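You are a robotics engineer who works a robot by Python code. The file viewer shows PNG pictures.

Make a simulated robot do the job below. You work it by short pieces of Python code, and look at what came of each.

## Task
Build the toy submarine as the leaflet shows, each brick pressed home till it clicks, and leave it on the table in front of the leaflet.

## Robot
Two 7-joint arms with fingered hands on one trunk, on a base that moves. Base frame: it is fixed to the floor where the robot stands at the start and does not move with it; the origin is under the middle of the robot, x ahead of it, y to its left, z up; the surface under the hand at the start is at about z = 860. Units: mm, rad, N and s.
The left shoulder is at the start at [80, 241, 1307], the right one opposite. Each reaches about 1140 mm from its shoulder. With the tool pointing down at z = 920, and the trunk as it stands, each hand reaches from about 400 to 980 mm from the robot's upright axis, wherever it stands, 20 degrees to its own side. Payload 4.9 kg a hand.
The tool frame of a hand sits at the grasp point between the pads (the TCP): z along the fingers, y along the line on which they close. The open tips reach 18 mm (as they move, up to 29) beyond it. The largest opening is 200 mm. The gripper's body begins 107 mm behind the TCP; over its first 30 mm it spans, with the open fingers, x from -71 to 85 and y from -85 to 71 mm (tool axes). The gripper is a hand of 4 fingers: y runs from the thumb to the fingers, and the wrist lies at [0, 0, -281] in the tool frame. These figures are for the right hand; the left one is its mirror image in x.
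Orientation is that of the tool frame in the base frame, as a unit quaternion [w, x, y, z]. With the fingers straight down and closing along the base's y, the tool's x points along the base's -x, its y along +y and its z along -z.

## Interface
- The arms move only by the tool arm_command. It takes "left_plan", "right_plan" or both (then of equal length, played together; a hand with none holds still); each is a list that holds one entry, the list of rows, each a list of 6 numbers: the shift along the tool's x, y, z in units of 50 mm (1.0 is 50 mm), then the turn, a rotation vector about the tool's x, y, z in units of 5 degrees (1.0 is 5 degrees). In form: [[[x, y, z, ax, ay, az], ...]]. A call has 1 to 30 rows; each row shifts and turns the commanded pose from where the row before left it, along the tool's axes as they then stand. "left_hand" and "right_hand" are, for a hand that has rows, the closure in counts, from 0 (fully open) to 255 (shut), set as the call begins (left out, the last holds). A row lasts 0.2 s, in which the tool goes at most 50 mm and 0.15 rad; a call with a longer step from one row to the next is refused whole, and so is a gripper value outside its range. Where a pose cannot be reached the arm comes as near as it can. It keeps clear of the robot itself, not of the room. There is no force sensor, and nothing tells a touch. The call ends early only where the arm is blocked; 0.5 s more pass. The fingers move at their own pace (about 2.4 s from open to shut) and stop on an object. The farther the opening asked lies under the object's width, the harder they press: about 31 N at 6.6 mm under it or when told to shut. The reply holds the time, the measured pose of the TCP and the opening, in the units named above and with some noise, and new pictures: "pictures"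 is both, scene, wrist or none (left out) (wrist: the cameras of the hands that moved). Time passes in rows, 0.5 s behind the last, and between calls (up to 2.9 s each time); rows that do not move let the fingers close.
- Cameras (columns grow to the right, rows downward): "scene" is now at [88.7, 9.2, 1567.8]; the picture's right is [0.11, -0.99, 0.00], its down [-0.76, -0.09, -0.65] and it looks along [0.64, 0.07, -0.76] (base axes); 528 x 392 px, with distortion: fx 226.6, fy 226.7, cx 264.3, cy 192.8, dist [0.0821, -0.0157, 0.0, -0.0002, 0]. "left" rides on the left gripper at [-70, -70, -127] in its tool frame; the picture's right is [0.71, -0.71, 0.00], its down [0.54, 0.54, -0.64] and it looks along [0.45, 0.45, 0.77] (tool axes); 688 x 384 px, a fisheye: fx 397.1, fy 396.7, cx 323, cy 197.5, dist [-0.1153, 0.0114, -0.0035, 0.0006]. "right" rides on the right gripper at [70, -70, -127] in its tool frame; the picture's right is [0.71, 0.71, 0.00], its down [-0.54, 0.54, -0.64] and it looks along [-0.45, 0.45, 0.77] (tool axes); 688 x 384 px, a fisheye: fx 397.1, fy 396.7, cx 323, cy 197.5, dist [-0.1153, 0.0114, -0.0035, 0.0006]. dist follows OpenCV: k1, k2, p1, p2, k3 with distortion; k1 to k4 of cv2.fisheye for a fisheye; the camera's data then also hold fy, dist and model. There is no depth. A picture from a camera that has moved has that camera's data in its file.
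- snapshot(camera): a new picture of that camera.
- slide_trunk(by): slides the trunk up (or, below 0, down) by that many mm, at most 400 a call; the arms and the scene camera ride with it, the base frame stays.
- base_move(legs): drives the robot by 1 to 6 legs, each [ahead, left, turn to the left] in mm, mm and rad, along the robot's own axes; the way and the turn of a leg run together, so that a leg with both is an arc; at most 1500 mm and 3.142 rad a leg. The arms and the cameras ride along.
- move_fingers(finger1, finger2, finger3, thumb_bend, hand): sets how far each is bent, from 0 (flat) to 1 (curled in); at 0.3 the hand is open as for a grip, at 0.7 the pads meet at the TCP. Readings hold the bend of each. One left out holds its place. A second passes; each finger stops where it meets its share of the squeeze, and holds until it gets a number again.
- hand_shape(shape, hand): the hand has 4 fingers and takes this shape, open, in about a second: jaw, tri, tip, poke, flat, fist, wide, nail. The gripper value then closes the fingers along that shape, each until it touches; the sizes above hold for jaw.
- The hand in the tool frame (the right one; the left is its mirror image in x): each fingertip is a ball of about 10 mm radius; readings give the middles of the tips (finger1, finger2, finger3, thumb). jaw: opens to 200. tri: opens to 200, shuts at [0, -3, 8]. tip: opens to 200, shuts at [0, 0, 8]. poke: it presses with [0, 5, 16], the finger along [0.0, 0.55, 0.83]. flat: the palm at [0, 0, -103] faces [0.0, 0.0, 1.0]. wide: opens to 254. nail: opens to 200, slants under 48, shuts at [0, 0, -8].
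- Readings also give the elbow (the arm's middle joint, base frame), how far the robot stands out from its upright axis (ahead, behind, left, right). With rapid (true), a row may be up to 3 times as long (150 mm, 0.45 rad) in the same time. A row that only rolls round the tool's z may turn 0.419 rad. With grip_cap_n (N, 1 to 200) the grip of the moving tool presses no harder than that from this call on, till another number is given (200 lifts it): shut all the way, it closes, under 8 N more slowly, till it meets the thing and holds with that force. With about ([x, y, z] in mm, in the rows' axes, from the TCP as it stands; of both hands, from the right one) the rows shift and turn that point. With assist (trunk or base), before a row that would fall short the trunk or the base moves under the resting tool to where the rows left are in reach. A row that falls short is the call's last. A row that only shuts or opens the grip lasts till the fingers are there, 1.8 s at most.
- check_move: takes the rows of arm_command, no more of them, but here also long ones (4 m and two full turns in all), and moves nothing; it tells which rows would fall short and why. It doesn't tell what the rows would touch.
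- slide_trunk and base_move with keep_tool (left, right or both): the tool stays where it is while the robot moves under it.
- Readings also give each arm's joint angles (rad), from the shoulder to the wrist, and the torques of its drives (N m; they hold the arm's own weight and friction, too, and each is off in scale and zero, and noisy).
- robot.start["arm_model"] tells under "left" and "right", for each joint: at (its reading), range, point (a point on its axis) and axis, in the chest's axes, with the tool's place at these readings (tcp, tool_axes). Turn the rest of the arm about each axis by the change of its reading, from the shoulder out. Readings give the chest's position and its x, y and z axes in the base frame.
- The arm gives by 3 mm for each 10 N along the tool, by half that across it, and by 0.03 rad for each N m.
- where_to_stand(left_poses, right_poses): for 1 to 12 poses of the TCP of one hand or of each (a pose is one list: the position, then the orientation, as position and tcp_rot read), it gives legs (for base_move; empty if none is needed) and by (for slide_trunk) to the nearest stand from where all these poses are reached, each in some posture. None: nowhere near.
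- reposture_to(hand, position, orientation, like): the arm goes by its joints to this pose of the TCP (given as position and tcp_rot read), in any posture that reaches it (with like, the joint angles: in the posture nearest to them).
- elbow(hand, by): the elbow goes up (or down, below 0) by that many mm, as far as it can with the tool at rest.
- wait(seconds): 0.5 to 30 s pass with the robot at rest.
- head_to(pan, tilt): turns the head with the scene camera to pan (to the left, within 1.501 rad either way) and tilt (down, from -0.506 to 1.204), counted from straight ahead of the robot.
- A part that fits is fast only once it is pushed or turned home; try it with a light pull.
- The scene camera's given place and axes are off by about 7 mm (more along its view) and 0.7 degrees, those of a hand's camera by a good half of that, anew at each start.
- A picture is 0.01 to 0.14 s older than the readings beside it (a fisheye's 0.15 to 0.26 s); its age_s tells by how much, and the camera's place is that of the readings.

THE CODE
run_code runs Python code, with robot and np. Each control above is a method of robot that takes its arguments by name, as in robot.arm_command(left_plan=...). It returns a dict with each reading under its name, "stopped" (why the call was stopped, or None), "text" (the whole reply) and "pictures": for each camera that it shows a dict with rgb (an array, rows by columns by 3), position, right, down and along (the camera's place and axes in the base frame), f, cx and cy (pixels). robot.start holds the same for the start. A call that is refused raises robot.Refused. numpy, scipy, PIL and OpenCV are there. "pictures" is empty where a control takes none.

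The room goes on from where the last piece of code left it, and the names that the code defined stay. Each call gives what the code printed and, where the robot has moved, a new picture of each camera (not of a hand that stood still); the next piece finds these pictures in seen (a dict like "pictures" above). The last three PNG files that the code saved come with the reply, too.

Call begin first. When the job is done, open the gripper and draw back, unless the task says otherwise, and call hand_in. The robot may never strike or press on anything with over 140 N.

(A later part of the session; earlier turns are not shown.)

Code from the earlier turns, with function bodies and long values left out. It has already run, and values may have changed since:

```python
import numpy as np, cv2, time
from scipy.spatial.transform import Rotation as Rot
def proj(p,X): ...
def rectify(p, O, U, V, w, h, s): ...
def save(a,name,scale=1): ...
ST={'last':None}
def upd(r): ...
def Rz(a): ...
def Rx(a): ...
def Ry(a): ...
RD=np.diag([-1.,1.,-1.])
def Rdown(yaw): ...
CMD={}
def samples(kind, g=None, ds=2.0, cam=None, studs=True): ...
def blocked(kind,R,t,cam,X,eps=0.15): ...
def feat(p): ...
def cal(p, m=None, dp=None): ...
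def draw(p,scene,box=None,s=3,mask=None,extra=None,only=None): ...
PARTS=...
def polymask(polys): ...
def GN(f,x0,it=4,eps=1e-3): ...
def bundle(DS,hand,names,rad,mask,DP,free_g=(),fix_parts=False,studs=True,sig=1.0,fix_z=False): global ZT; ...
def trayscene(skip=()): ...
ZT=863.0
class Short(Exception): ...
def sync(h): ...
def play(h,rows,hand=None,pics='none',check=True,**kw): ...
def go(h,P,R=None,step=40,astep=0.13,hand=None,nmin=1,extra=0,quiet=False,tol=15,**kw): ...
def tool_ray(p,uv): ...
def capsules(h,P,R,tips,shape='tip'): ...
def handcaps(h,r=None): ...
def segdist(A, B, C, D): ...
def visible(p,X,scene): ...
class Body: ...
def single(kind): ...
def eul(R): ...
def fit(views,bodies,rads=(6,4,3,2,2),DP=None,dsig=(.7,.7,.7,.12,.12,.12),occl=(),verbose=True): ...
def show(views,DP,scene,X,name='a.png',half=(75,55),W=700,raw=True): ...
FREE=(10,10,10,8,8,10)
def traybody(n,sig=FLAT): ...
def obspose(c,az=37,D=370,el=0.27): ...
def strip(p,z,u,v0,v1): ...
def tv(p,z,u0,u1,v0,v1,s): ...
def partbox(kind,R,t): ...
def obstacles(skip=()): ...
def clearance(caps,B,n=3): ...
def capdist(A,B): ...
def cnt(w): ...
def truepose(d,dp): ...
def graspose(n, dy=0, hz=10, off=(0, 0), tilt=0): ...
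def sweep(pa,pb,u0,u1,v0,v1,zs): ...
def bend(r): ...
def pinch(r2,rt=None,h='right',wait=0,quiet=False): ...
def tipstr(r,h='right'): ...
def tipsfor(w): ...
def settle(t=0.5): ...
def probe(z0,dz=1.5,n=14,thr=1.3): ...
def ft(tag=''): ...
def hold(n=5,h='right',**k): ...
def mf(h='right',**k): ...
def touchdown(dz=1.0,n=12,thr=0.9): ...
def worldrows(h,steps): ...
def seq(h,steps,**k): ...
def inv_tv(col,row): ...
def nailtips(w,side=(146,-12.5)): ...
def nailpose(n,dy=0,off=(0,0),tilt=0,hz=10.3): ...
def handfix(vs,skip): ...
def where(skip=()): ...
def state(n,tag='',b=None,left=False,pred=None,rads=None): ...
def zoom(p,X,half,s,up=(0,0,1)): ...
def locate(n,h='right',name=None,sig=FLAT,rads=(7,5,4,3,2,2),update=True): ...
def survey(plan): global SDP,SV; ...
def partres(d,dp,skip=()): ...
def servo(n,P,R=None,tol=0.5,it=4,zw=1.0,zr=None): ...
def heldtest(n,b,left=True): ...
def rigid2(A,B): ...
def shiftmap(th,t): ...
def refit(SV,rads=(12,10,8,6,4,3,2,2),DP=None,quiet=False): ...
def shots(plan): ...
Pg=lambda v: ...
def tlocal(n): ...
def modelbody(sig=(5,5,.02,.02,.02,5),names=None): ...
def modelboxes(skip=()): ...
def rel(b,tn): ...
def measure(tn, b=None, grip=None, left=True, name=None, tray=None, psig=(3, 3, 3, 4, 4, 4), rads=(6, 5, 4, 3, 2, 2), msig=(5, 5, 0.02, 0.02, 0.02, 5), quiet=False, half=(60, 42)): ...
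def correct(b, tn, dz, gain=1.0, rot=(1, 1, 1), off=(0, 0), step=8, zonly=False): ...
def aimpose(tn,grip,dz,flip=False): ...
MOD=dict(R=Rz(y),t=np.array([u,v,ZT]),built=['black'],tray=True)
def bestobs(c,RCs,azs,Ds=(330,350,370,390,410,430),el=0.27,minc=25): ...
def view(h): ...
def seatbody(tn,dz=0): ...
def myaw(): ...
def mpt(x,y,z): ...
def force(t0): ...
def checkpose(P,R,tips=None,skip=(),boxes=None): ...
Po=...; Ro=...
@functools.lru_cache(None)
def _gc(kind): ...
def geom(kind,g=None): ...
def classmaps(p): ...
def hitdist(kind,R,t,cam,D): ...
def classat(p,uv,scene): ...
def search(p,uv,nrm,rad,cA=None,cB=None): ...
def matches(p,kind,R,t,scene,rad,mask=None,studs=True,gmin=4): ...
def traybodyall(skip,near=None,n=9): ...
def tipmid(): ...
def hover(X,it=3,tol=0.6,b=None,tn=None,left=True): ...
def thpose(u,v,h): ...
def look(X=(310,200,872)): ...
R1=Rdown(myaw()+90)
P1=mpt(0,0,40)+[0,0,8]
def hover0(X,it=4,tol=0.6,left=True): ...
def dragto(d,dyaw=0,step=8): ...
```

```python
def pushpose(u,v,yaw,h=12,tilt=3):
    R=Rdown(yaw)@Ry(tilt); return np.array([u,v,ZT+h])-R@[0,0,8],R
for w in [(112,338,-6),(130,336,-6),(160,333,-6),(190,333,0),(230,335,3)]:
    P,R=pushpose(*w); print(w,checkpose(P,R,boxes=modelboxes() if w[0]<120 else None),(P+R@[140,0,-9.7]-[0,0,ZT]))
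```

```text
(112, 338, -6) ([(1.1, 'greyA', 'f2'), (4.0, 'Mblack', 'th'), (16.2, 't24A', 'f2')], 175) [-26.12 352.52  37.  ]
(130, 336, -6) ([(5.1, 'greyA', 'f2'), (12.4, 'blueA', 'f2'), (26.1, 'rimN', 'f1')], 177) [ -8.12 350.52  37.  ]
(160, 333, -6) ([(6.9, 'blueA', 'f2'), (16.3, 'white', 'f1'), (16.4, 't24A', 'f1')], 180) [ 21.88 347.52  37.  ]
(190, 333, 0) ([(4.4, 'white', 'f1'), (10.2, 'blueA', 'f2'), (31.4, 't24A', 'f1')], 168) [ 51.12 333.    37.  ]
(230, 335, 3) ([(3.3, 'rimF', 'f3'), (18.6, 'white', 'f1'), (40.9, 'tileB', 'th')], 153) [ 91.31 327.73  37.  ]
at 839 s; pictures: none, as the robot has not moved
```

```python
P,R=pushpose(111,336,-6,tilt=2.5)
go('right',CMD['right'][0]+[0,0,20],quiet=True); go('right',P+[-3,0,45],R,quiet=True); servo(None,P+[0,0,22],R,it=2); servo(None,P+[0,0,3],R,it=2); servo(None,P,R,it=2)
off=CMD['right'][0]-P
def pushto(u,v,yaw,guess=None):
    P,R=pushpose(u,v,yaw,tilt=2.5); go('right',P+off,R,step=5,astep=.03,quiet=True); settle()
    MOD['R']=Rz(yaw if guess is None else guess); MOD['t']=np.array([u,v,MOD['t'][2]])+MOD['R']@[56.5,0,0]
pushto(155,331.5,-6)
d=view('right'); dp=handfix([d],[])[0]; save(draw(cal(d,dp=dp),modelbody().scene(),s=2),'a.png')
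```

```text
servo 1 true-P [-0.16 -0.23  0.54] [1.25, 19.49, 16.71, 0.62] misfit {}
servo 1 true-P [-0.18  0.09 -0.46] [1.23, 19.13, 16.7, 1.15] misfit {}
servo 1 true-P [0.19 0.11 0.9 ] [1.37, 19.62, 16.56, 1.03] misfit {}
at 851 s; pictures: scene, right, a.png
```

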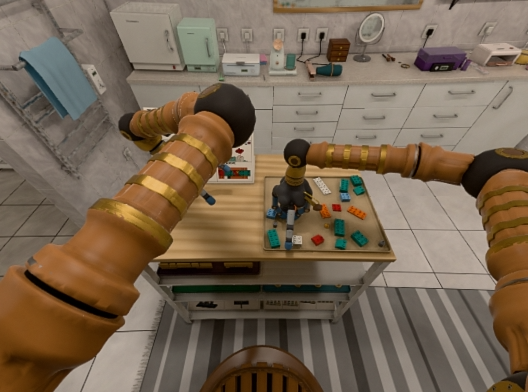

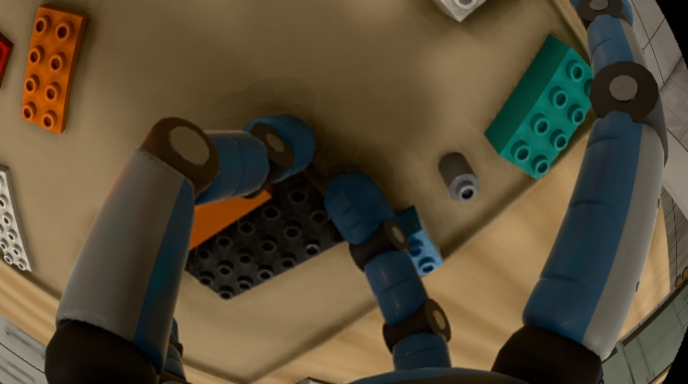

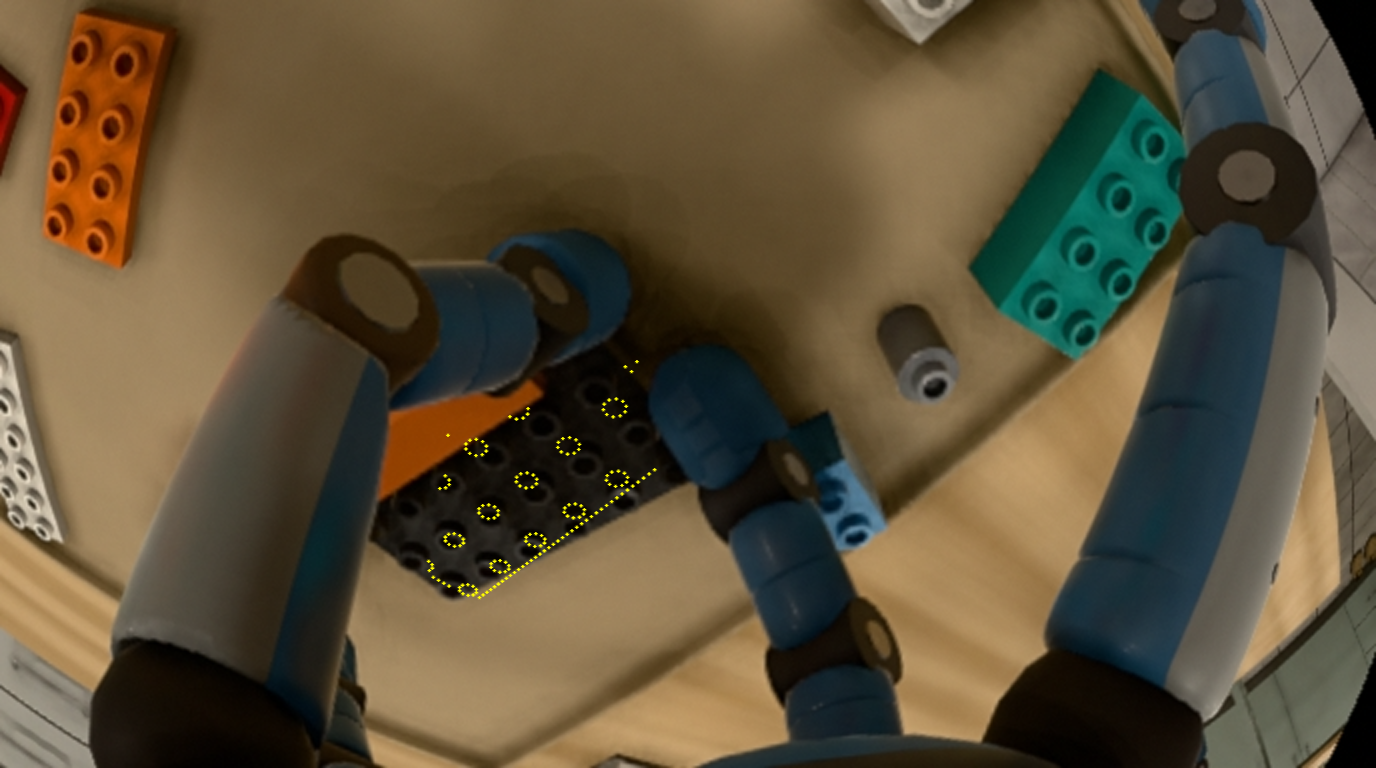

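```python
pushto(180,332,1); pushto(205,336,7); pushto(228,340,8,guess=4)
seq('right',[[-4,0,2],[0,0,10],[0,0,25]]); go('right',[285,345,930],Rdown(60),quiet=True); settle()
d=view('right'); dp=handfix([d],[])[0]; p=cal(d,dp=dp); save(draw(p,modelbody().scene(),s=2),'a.png')
save(rectify(p,[380,430,ZT+6.4],[0,-1,0],[-1,0,0],200,200,4),'b.png')
```

```text
at 860 s; pictures: scene, right, a.png, b.png
```

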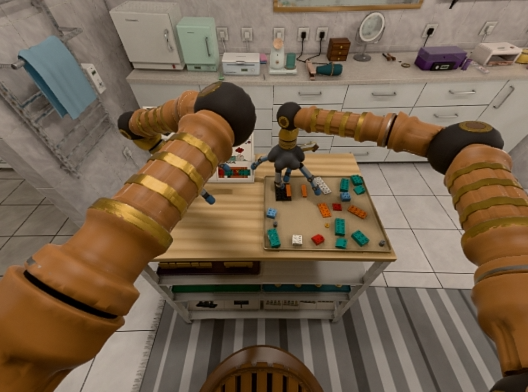

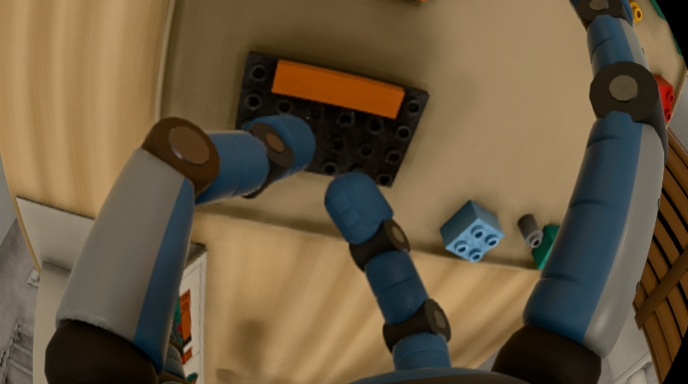

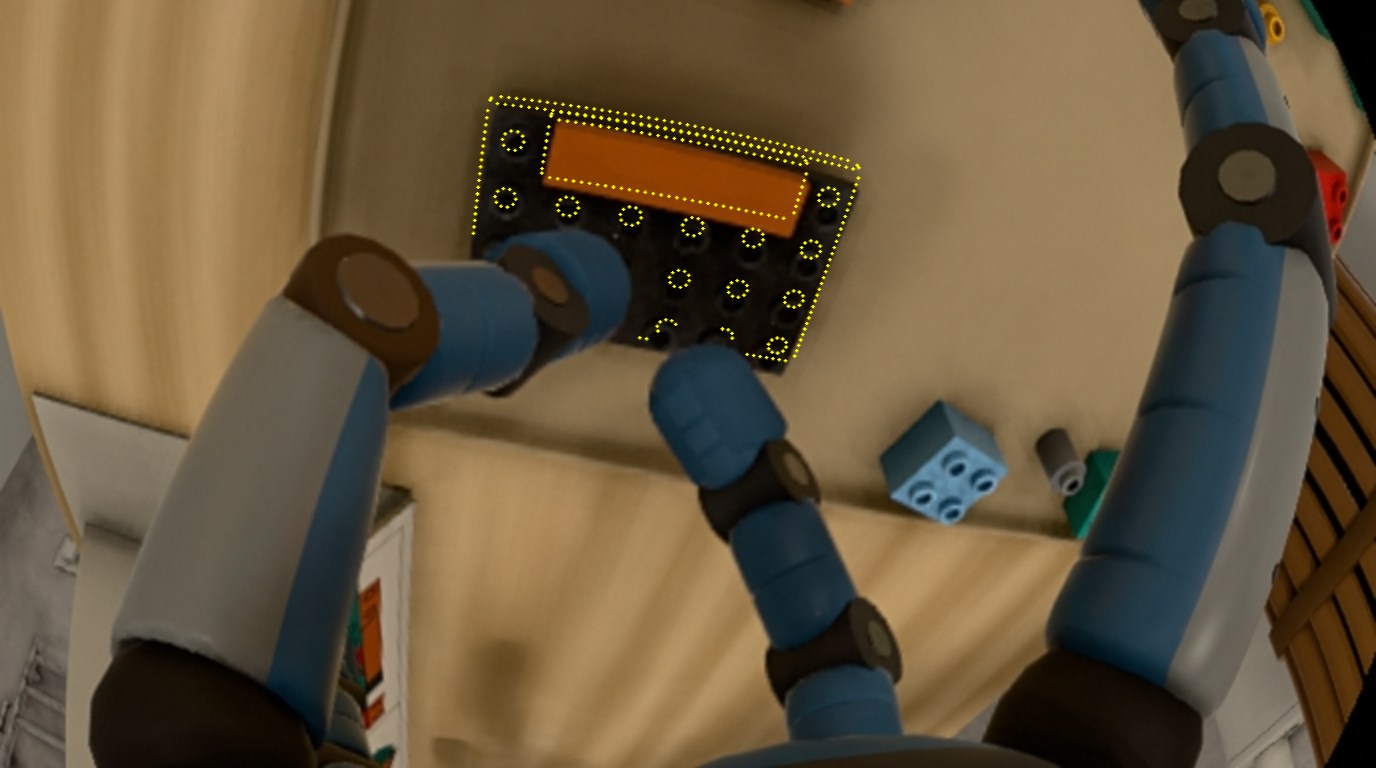

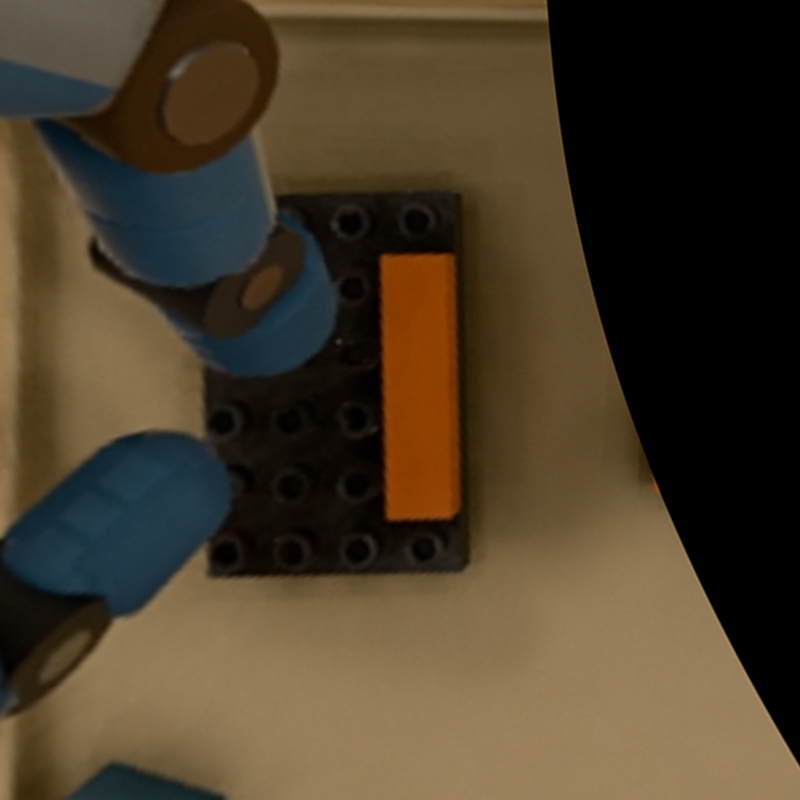

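```python
MOD['R']=Rz(1.3); MOD['t']=np.array([284.3,346,ZT])
measure(None,quiet=True,left=False,name='a.png'); print('model',MOD['t'],myaw())
```

```text
model moved [-0.25  1.35 -0.06] hand [288.19 346.51 925.82]
model [284.05 347.35 865.5 ] 1.2426206238951591
at 860 s; pictures: a.png
```

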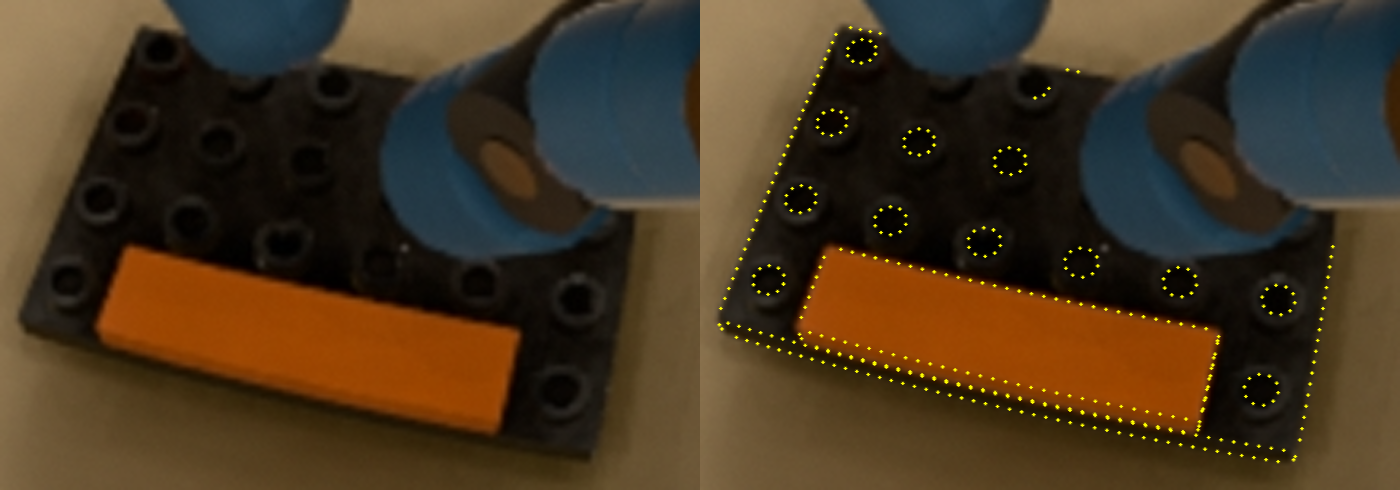

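```python
c=mpt(0,10,15)
RCs=[capsules('right',mpt(0,24,14+dz),Rdown(myaw()),nailtips(30)) for dz in (0,40)]+[capsules('right',mpt(x,0,35+dz),Rdown(myaw()+yy),tipsfor(40)) for dz in (0,40) for x in (-32,32) for yy in (0,)]+[capsules('right',mpt(0,24,30),Rdown(myaw()+90),tipsfor(12))]
Po,Ro=bestobs(c,RCs,(65,60,55,70,50,45))
go('right',[289,258,945],Rdown(-2),quiet=True)
go('left',Po,Ro)
r=upd(robot.hand_shape(shape='nail',hand='right')); hold(15,hand=cnt(26)); ft()
P,R=nailpose('tileB',0)
go('right',P+[-3,0,30],R,quiet=True); settle(); locate('tileB',name='a.png')
P,R=nailpose('tileB',0); servo('tileB',P+[0,0,8],R)
print(checkpose(P,R,skip=['tileB'],boxes=modelboxes()))
```

```text
obs 65 410 49 100.1 889
left at [183.12 578.2  939.3 ] err [ 1.53  1.59 -0.7 ] aerr [ 0.16  0.08 -0.17] w 199.9
 870.9 nail 28.0 [0.0, 0.71, 0.0, 0.59] [[146.5, -1.3, -13.8], [-0.5, 22.7, -7.6], [-145.9, -0.3, -13.2], [-0.4, -23.1, -8.4]]
fit {('r0', 'tileB'): (65, 0.15), ('r0', 'tray'): (197, 0.12)}
tileB at [289.02 257.89 865.5 ] [ 0.   -0.   -2.28] moved [-0.15  0.25 -0.09] | hand -cmd [ 3.26 -0.01 -3.15] dp [ 0.27  0.    0.36 -0.02  0.01 -0.01]
servo 3 true-P [ 0.6   0.43 -0.38] [1.32, 24.15, 17.01, -0.53] misfit {}
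([(-1.5, 'MtileR', 'f2'), (-0.5, 'Mblack', 'f2'), (13.5, 'wplate', 'th')], 188)
at 876 s; pictures: scene, right, left, a.png
```

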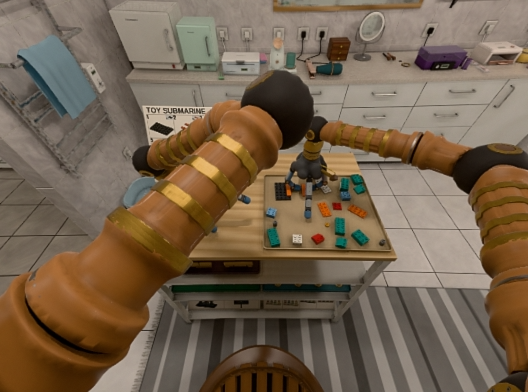

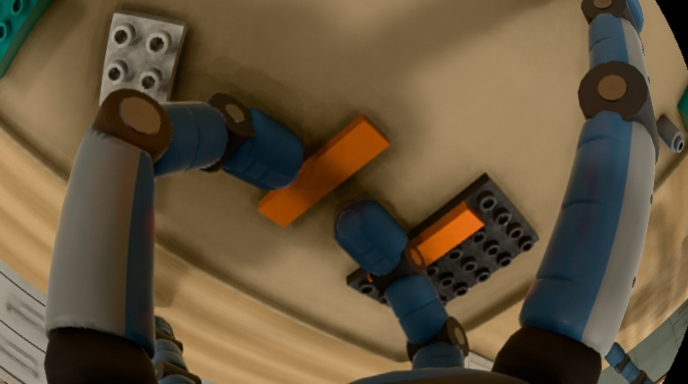

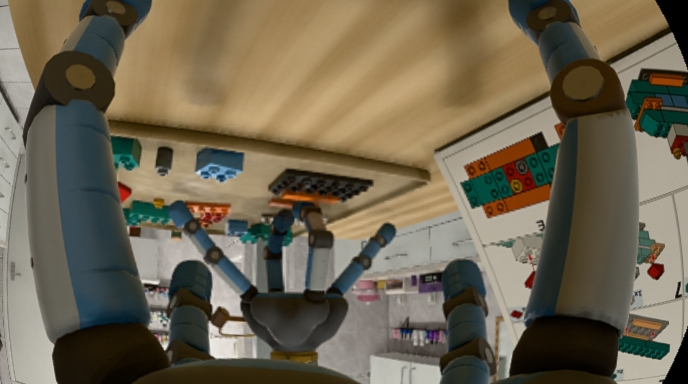

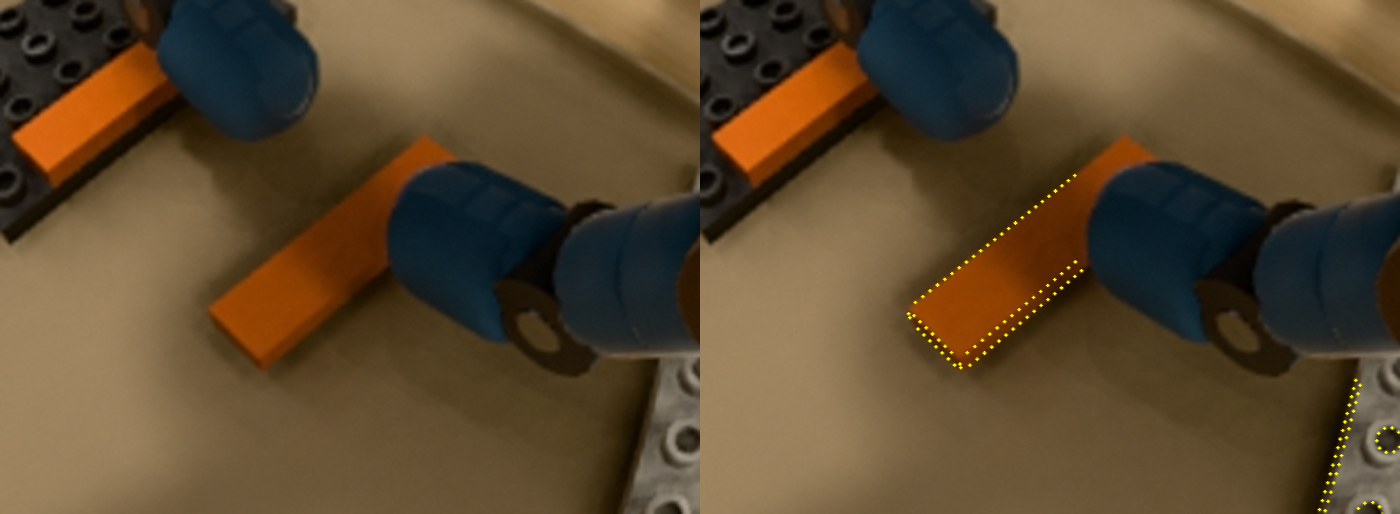

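```python
IM=[]
servo('tileB',P+[0,0,2.5],R,it=3); touchdown(dz=1,thr=0.6); settle()
b=state('tileB','down')
seq('right',[[0,0,0]]*4+[[0,0,4],[0,0,8],[0,0,4]],hand=255,grip_cap_n=5); settle(); ft()
b=state('tileB','lifted',pred=(np.array([0,0,3.]),Rdown(0).T),left=True)
save(IM[-1],'a.png'); vs,DPv,_=ST['st']; show(vs,DPv,b.scene(),b.t,'b.png')
```

```text
servo 1 true-P [0.22 0.33 0.21] [1.27, 24.01, 16.91, -0.62] misfit {}
touchdown after 5 dT [0.58 0.88 0.94 0.49]
down part [288.95 257.53   0.48] [ 0.18  0.1  -2.33] in tool [ 0.62 -0.54 -0.03] tips [-0.5 22.7 -7.6] [ -0.4 -23.1  -8.4] side 146.5 ball h [8.   8.88] J [23.08, 15.85]
 883.1 nail 3.1 [0.22, 0.75, 0.21, 0.65] [[121.9, 0.0, 2.6], [0.0, 9.0, -9.8], [-122.1, -0.2, 3.5], [0.3, -8.2, -10.1]]
lifted part [288.56 255.26  11.88] [ 6.56  0.87 -7.56] in tool [ 0.15 -1.81  4.01] tips [ 0.   9.  -9.8] [  0.3  -8.2 -10.1] side 121.9 ball h [25.69 26.  ] J [23.94, 17.28]
at 883 s; pictures: scene, right, a.png, b.png
```

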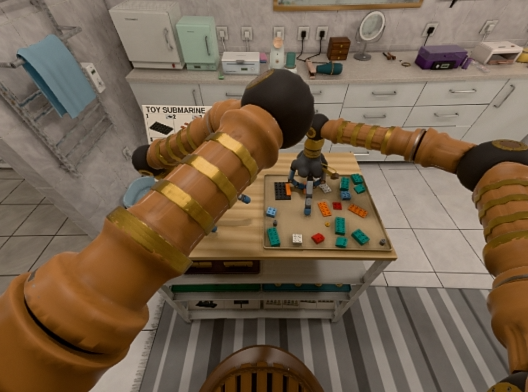

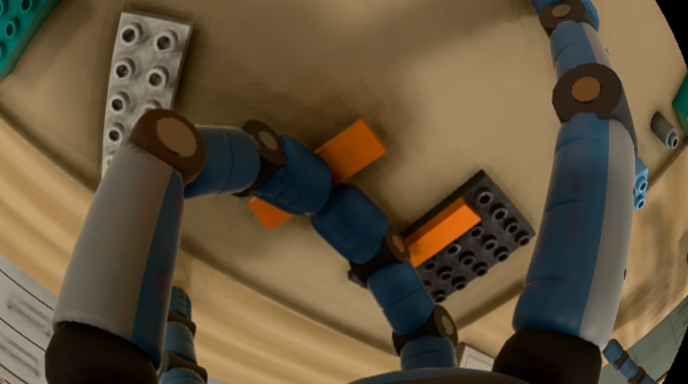

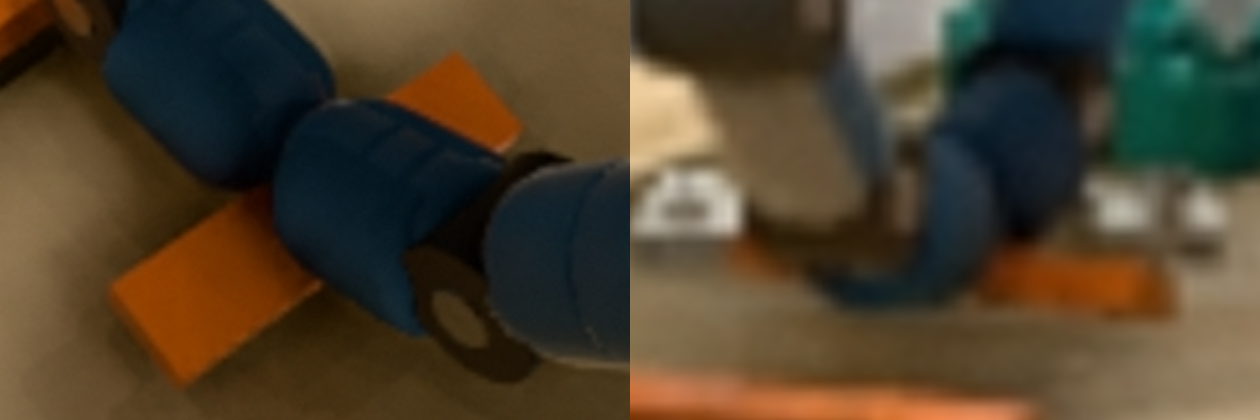

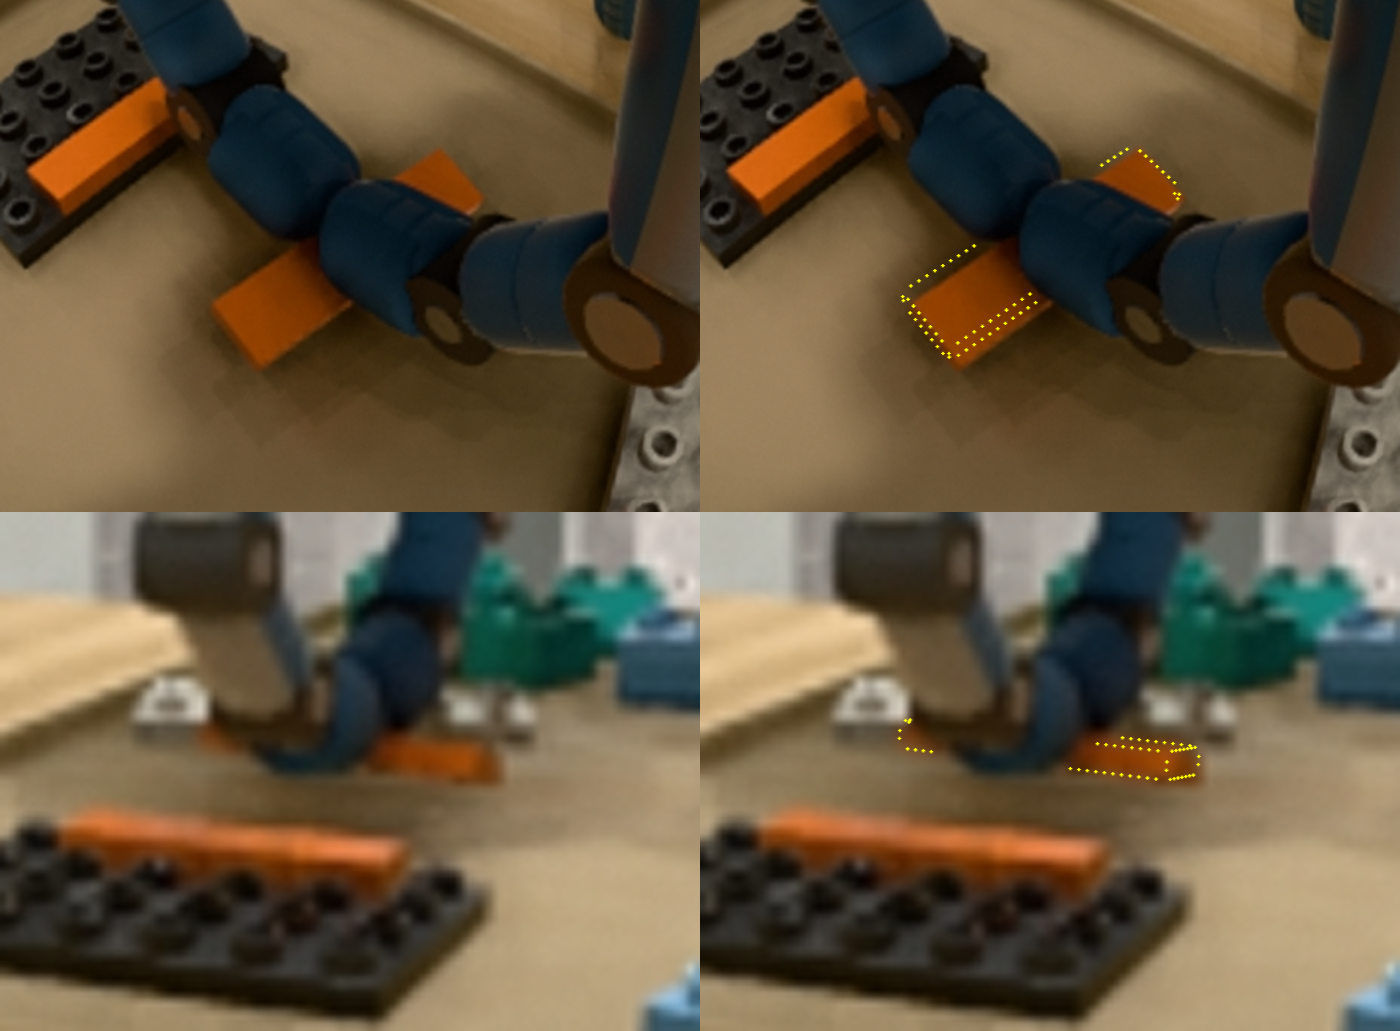

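```python
def score(vs,DPv,b,others=()):
    sc=b.scene()+list(others); s=0
    for d,dp in zip(vs,DPv):
        p=cal(d,dp=dp); k,R,t=b.scene()[0]; m=matches(p,k,R,t,sc,3,None,studs=True)
        if m is not None: s+=(m['w']*np.exp(-.5*(m['d']/.7)**2)).sum()
    return s
def multifit(vs,DPv,b0,inits,others=(),sig=(3,3,3,5,5,5),rads=(6,4,3,2,2),verbose=True):
    best=None
    for dx in inits:
        dx=np.array(dx,float); b=Body(b0.parts,b0.R@Rot.from_rotvec(np.radians(dx[3:])).as_matrix(),b0.t+b0.R@dx[:3],sig,b0.name)
        fit(vs,[b],rads,DP=DPv.copy(),dsig=(1e-3,)*6,occl=others,verbose=False) if False else fitfix(vs,DPv,b,rads,others)
        s=score(vs,DPv,b,others)
        if verbose: print(dx,b.t,eul(b.R),round(s,1))
        if best is None or s>best[0]: best=(s,b)
    return best[1]
def fitfix(vs,DPv,b,rads,others=()):
    ps=[cal(d,dp=dp) for d,dp in zip(vs,DPv)]
    for rad in rads:
        sc=b.scene()+list(others); H=np.diag(1/b.sig**2); g=H@b.x; R,t=b.pose()
        for p in ps:
            rd=max(2,round(rad*np.clip(200/np.linalg.norm(p['position']-b.t),0.5,1.2)*2)/2); ms=[]
            for k,Rl,tl in b.parts:
                m=matches(p,k,R@Rl,t+R@tl,sc,rd,None,studs=rad<5)
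                if m is not None: ms.append((m['Xl']@Rl.T+tl,m['uv'],m['n'],m['w']))
            if not ms: continue
            Xl,uv,n,w=[np.concatenate(a) for a in zip(*ms)]
            res=lambda R,t:((proj(p,Xl@R.T+t)-uv)*n).sum(1); r=res(R,t)
            J=np.stack([(res(*b.pose(e*1e-2))-r)/1e-2 for e in np.eye(6)],1); ww=w/(1+(r/(rd/3))**2)/1.5
            H=H+J.T@(J*ww[:,None]); g=g+J.T@(ww*r)
        b.x=b.x-np.linalg.solve(H,g)
    b.commit(); return b
for i in range(4): mf(finger1=0,finger3=0); settle(2)
ft()
vs=[view('right'),view('left')]; DPv=handfix(vs,['tileB']); Pt,Rt=truepose(vs[0],DPv[0])
b0=Body(single('tile'),Rt@Rdown(0).T,Pt+Rt@[0,-2,3.5],FREE,'tileB')
b=multifit(vs,DPv,b0,[(0,0,0,0,0,0),(0,-2,0,0,0,0),(0,2,0,0,0,0),(0,0,0,0,0,4),(0,-2,0,0,0,4),(0,-2,0,-6,0,2),(0,-2,0,6,0,2)])
b.grip=((b.t-Pt)@Rt,Rt.T@b.R); print(b.grip[0]); show(vs,DPv,b.scene(),b.t,'b.png',half=(55,38))
```

```text
895.1 fingers 124.9 [0.06, 0.75, 0.09, 0.65] [[140.6, 0.5, -10.7], [0.1, 10.1, -9.0], [-139.6, 0.1, -9.6], [0.3, -8.2, -10.1]]
[0. 0. 0. 0. 0. 0.] [288.12 253.28 876.34] [ 8.07  0.43 -8.34] 46.8
[ 0. -2.  0.  0.  0.  0.] [288.09 253.23 876.37] [ 7.89  0.5  -8.3 ] 46.5
[0. 2. 0. 0. 0. 0.] [288.2  253.7  876.49] [ 7.59  0.15 -7.14] 42.5
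[0. 0. 0. 0. 0. 4.] [288.2  253.6  876.46] [ 7.72  0.19 -7.31] 42.6
[ 0. -2.  0.  0.  0.  4.] [288.05 252.34 876.11] [ 8.06 -0.09 -6.3 ] 41.2
[ 0. -2.  0. -6.  0.  2.] [288.08 253.11 876.46] [ 6.11  0.39 -8.16] 45.0
[ 0. -2.  0.  6.  0.  2.] [288.26 253.4  876.04] [15.82 -0.01 -7.19] 43.9
[ 0.41 -3.82  5.06]
at 895 s; pictures: scene, right, b.png
```

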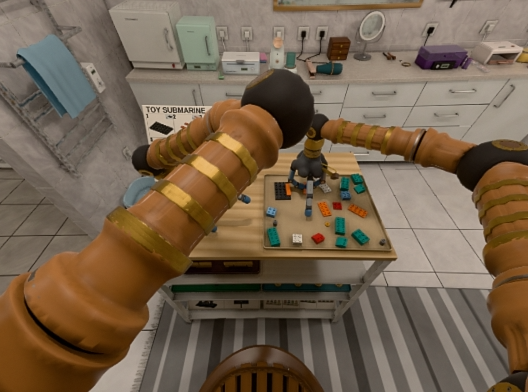

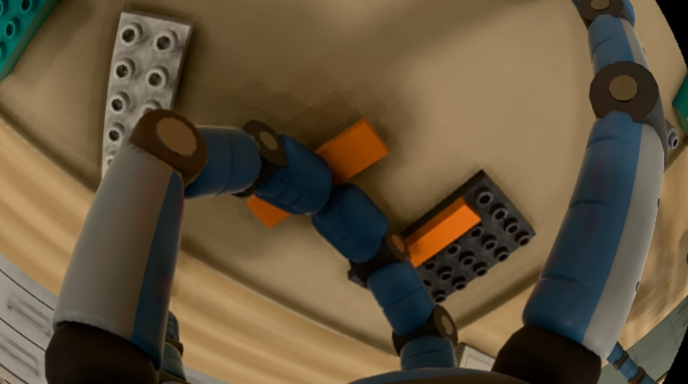

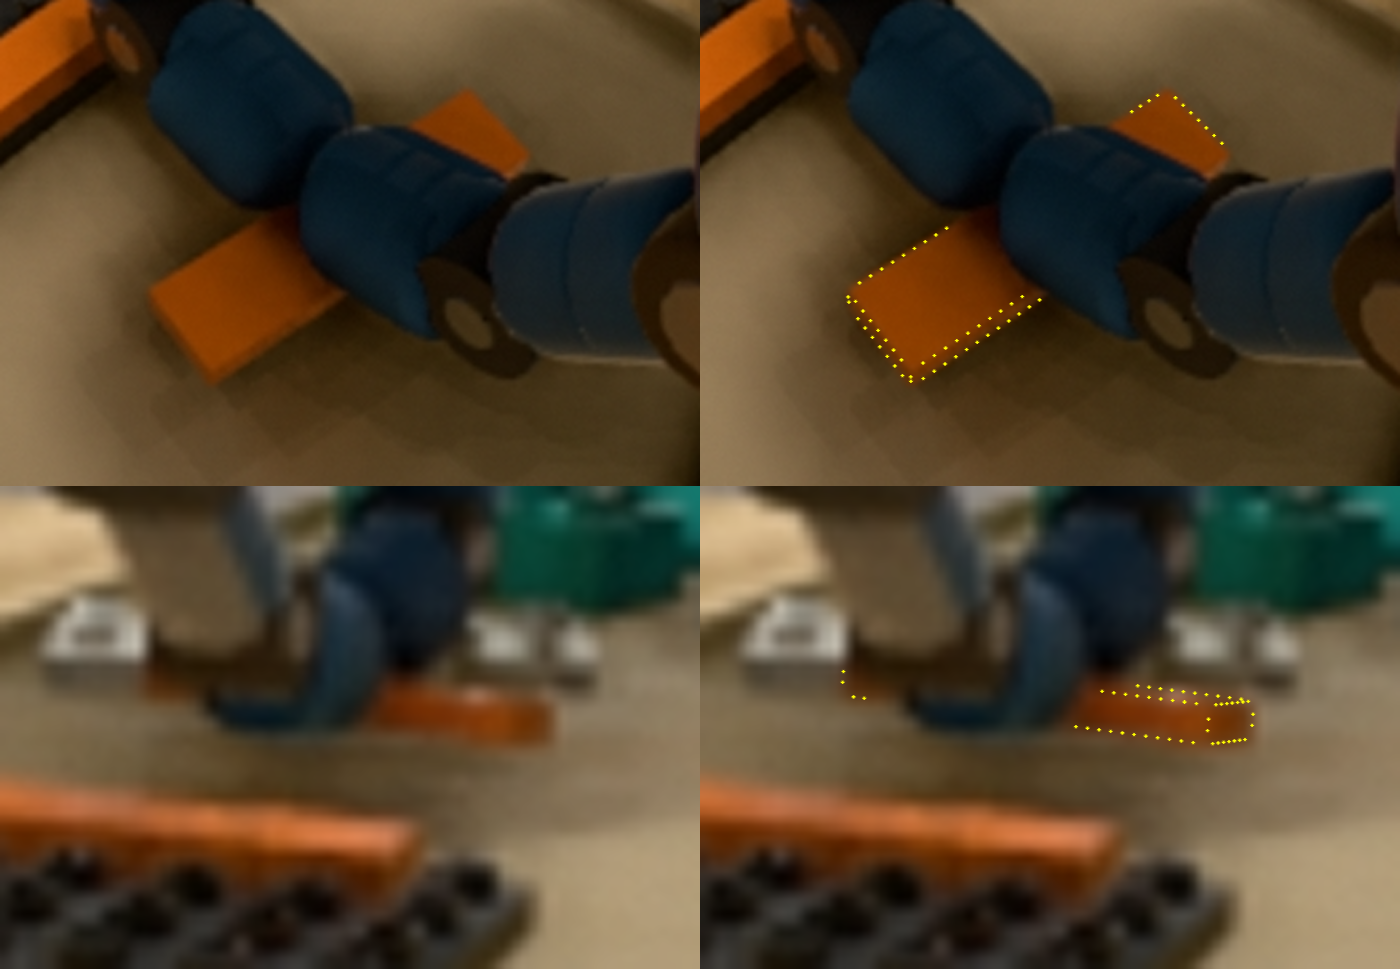

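```python
del PARTS['tileB']
grip=b.grip
P,R=aimpose('tileL',grip,12); print(P,eul(R@RD),checkpose(P,R))
off=CMD['right'][0]-Pt
go('right',CMD['right'][0]+[0,0,14],step=8,quiet=True)
go('right',P+off+[0,0,6],R,step=15,astep=.05,quiet=True); go('right',P+off,step=4,quiet=True); settle()
b=measure('tileL',grip=grip,name='a.png',half=(60,40))
```

```text
[283.45 375.86 888.36] [-8.07  0.66  6.89] ([(14.8, 'rimL', 'f2'), (16.4, 'greyA', 'f1'), (17.2, 'blueA', 'f1')], 79)
fit {('r0', 'tileL'): (50, 0.29), ('r0', 'model'): (269, 0.22), ('r0', 'tray'): (165, 0.23), ('l1', 'tileL'): (40, 0.58), ('l1', 'model'): (165, 0.36), ('l1', 'tray'): (350, 0.33)}
tileL off [-0.69 -1.28 11.71] ang [-0.58 -0.45 -0.56] | in tool [ 0.82 -4.26  4.54] | model moved [-0.27  1.44  0.17] | J [25.23, 16.29] cmd z-true 4.2
at 899 s; pictures: scene, right, a.png
```

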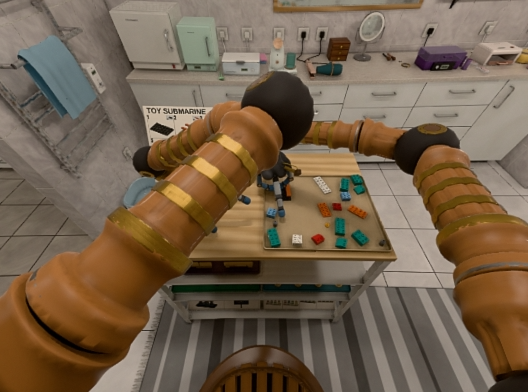

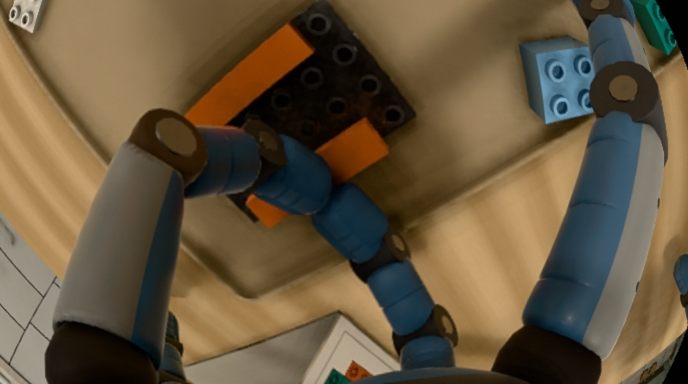

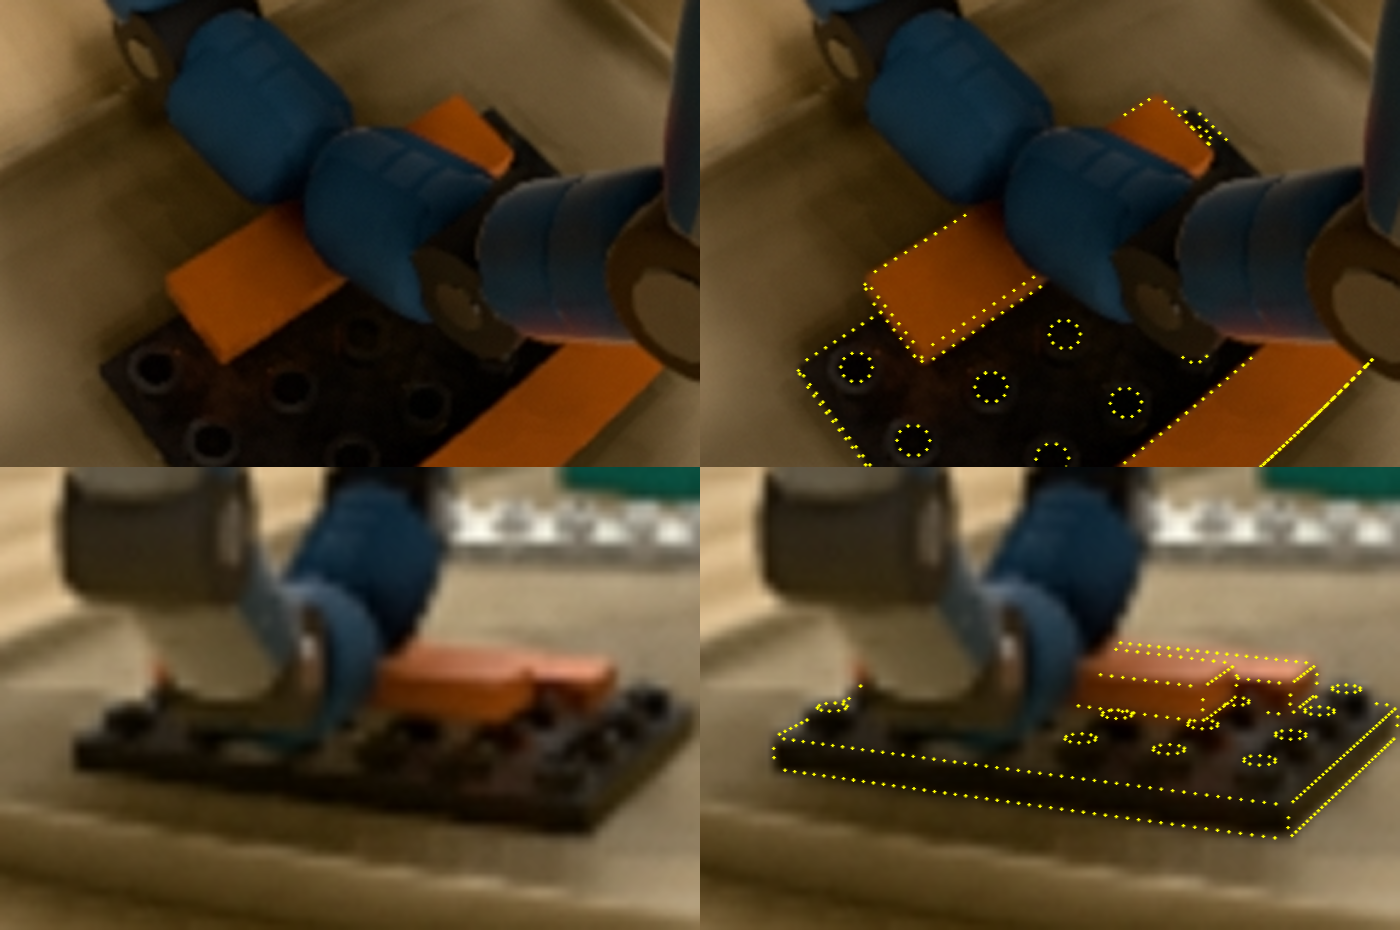

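```python
def approach(b,tn,dzs,rot=(0,0,1),tol=0.35,atol=0.6,it=3,psig=(.7,.7,.7,1,1,1),rads=(4,3,2,2),name='a.png'):
    for dz in dzs:
        for i in range(it):
            t,e=rel(b,tn)
            if i and np.abs(t[:2]).max()<tol and abs(t[2]-dz)<0.6 and np.abs(e*rot).max()<atol: break
            correct(b,tn,dz,gain=1.0 if i==0 else .8,rot=rot,step=3); settle()
            b=measure(tn,grip=b.grip,quiet=True,psig=psig,rads=rads,name=name,half=(60,40))
    return b
b=approach(b,'tileL',(8,5.8))
```

```text
tileL off [0.59 0.58 7.54] ang [-0.01 -0.8  -0.09] | in tool [ 0.52 -4.04  4.92] | model moved [ 0.11 -0.09  0.01] | J [25.17, 16.32] cmd z-true 4.3
tileL off [ 0.73 -0.45  8.21] ang [ 0.24 -0.77 -0.09] | in tool [ 0.53 -3.99  5.01] | model moved [ 0.04 -0.08  0.01] | J [25.1, 16.25] cmd z-true 3.9
tileL off [-0.09  0.63  7.92] ang [ 0.71 -0.88 -0.12] | in tool [ 0.47 -3.92  5.1 ] | model moved [-0.02 -0.01 -0.02] | J [25.09, 16.53] cmd z-true 3.9
tileL off [ 0.04 -0.53  5.78] ang [ 0.94 -0.78 -0.07] | in tool [ 0.47 -3.93  5.03] | model moved [-0.04  0.07 -0.04] | J [25.15, 16.17] cmd z-true 4.0
tileL off [0.24 0.4  6.48] ang [ 1.03 -0.62 -0.04] | in tool [ 0.48 -3.94  4.99] | model moved [0.02 0.01 0.02] | J [25.48, 16.34] cmd z-true 3.3
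tileL off [-0.63  0.32  6.29] ang [ 1.13 -0.5  -0.04] | in tool [ 0.55 -3.98  4.9 ] | model moved [-0.12  0.04  0.05] | J [24.81, 16.36] cmd z-true 3.1
at 905 s; pictures: scene, right, a.png
```

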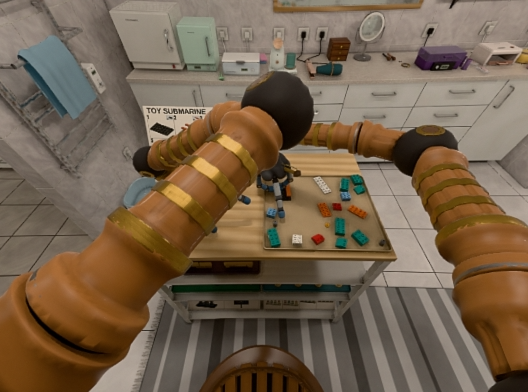

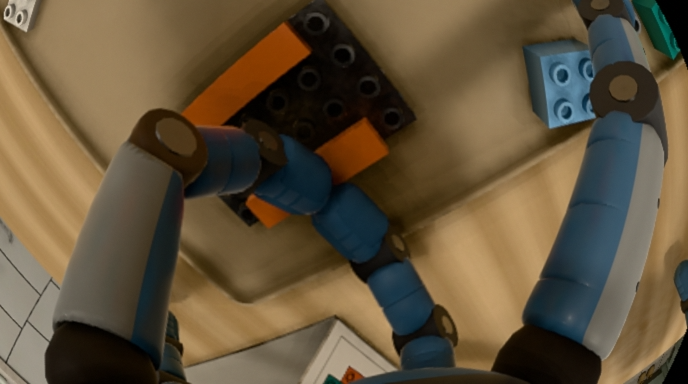

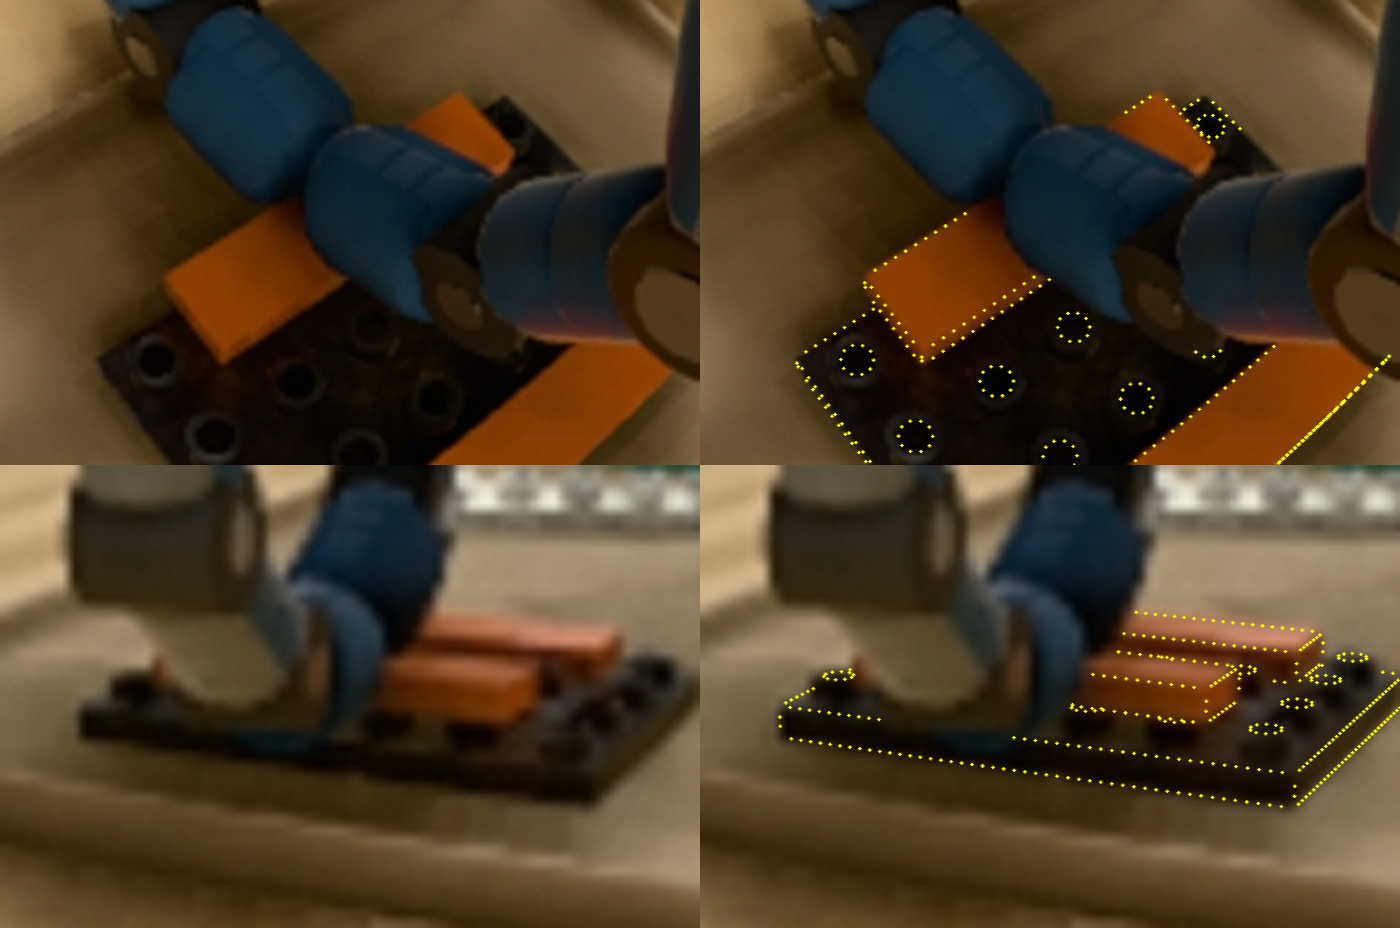

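```python
t,e=rel(b,'tileL')
go('right',CMD['right'][0]+MOD['R']@[0.35,-0.2,-1.6],step=1,quiet=True); settle()
b=measure('tileL',grip=b.grip,quiet=True,psig=(.7,.7,.7,1,1,1),rads=(4,3,2,2),name='a.png',half=(60,40)); ft()
```

```text
tileL off [ 0.   -3.65  3.9 ] ang [ 1.31 -1.29  0.43] | in tool [ 1.61 -3.47  5.57] | model moved [-1.44  2.74 -0.54] | J [25.29, 16.3] cmd z-true 3.2
 906.6 fingers 124.9 [0.06, 0.75, 0.09, 0.65] [[140.6, 0.5, -10.7], [0.1, 10.1, -9.0], [-139.6, 0.1, -9.6], [0.6, -9.2, -10.2]]
at 907 s; pictures: scene, a.png
```

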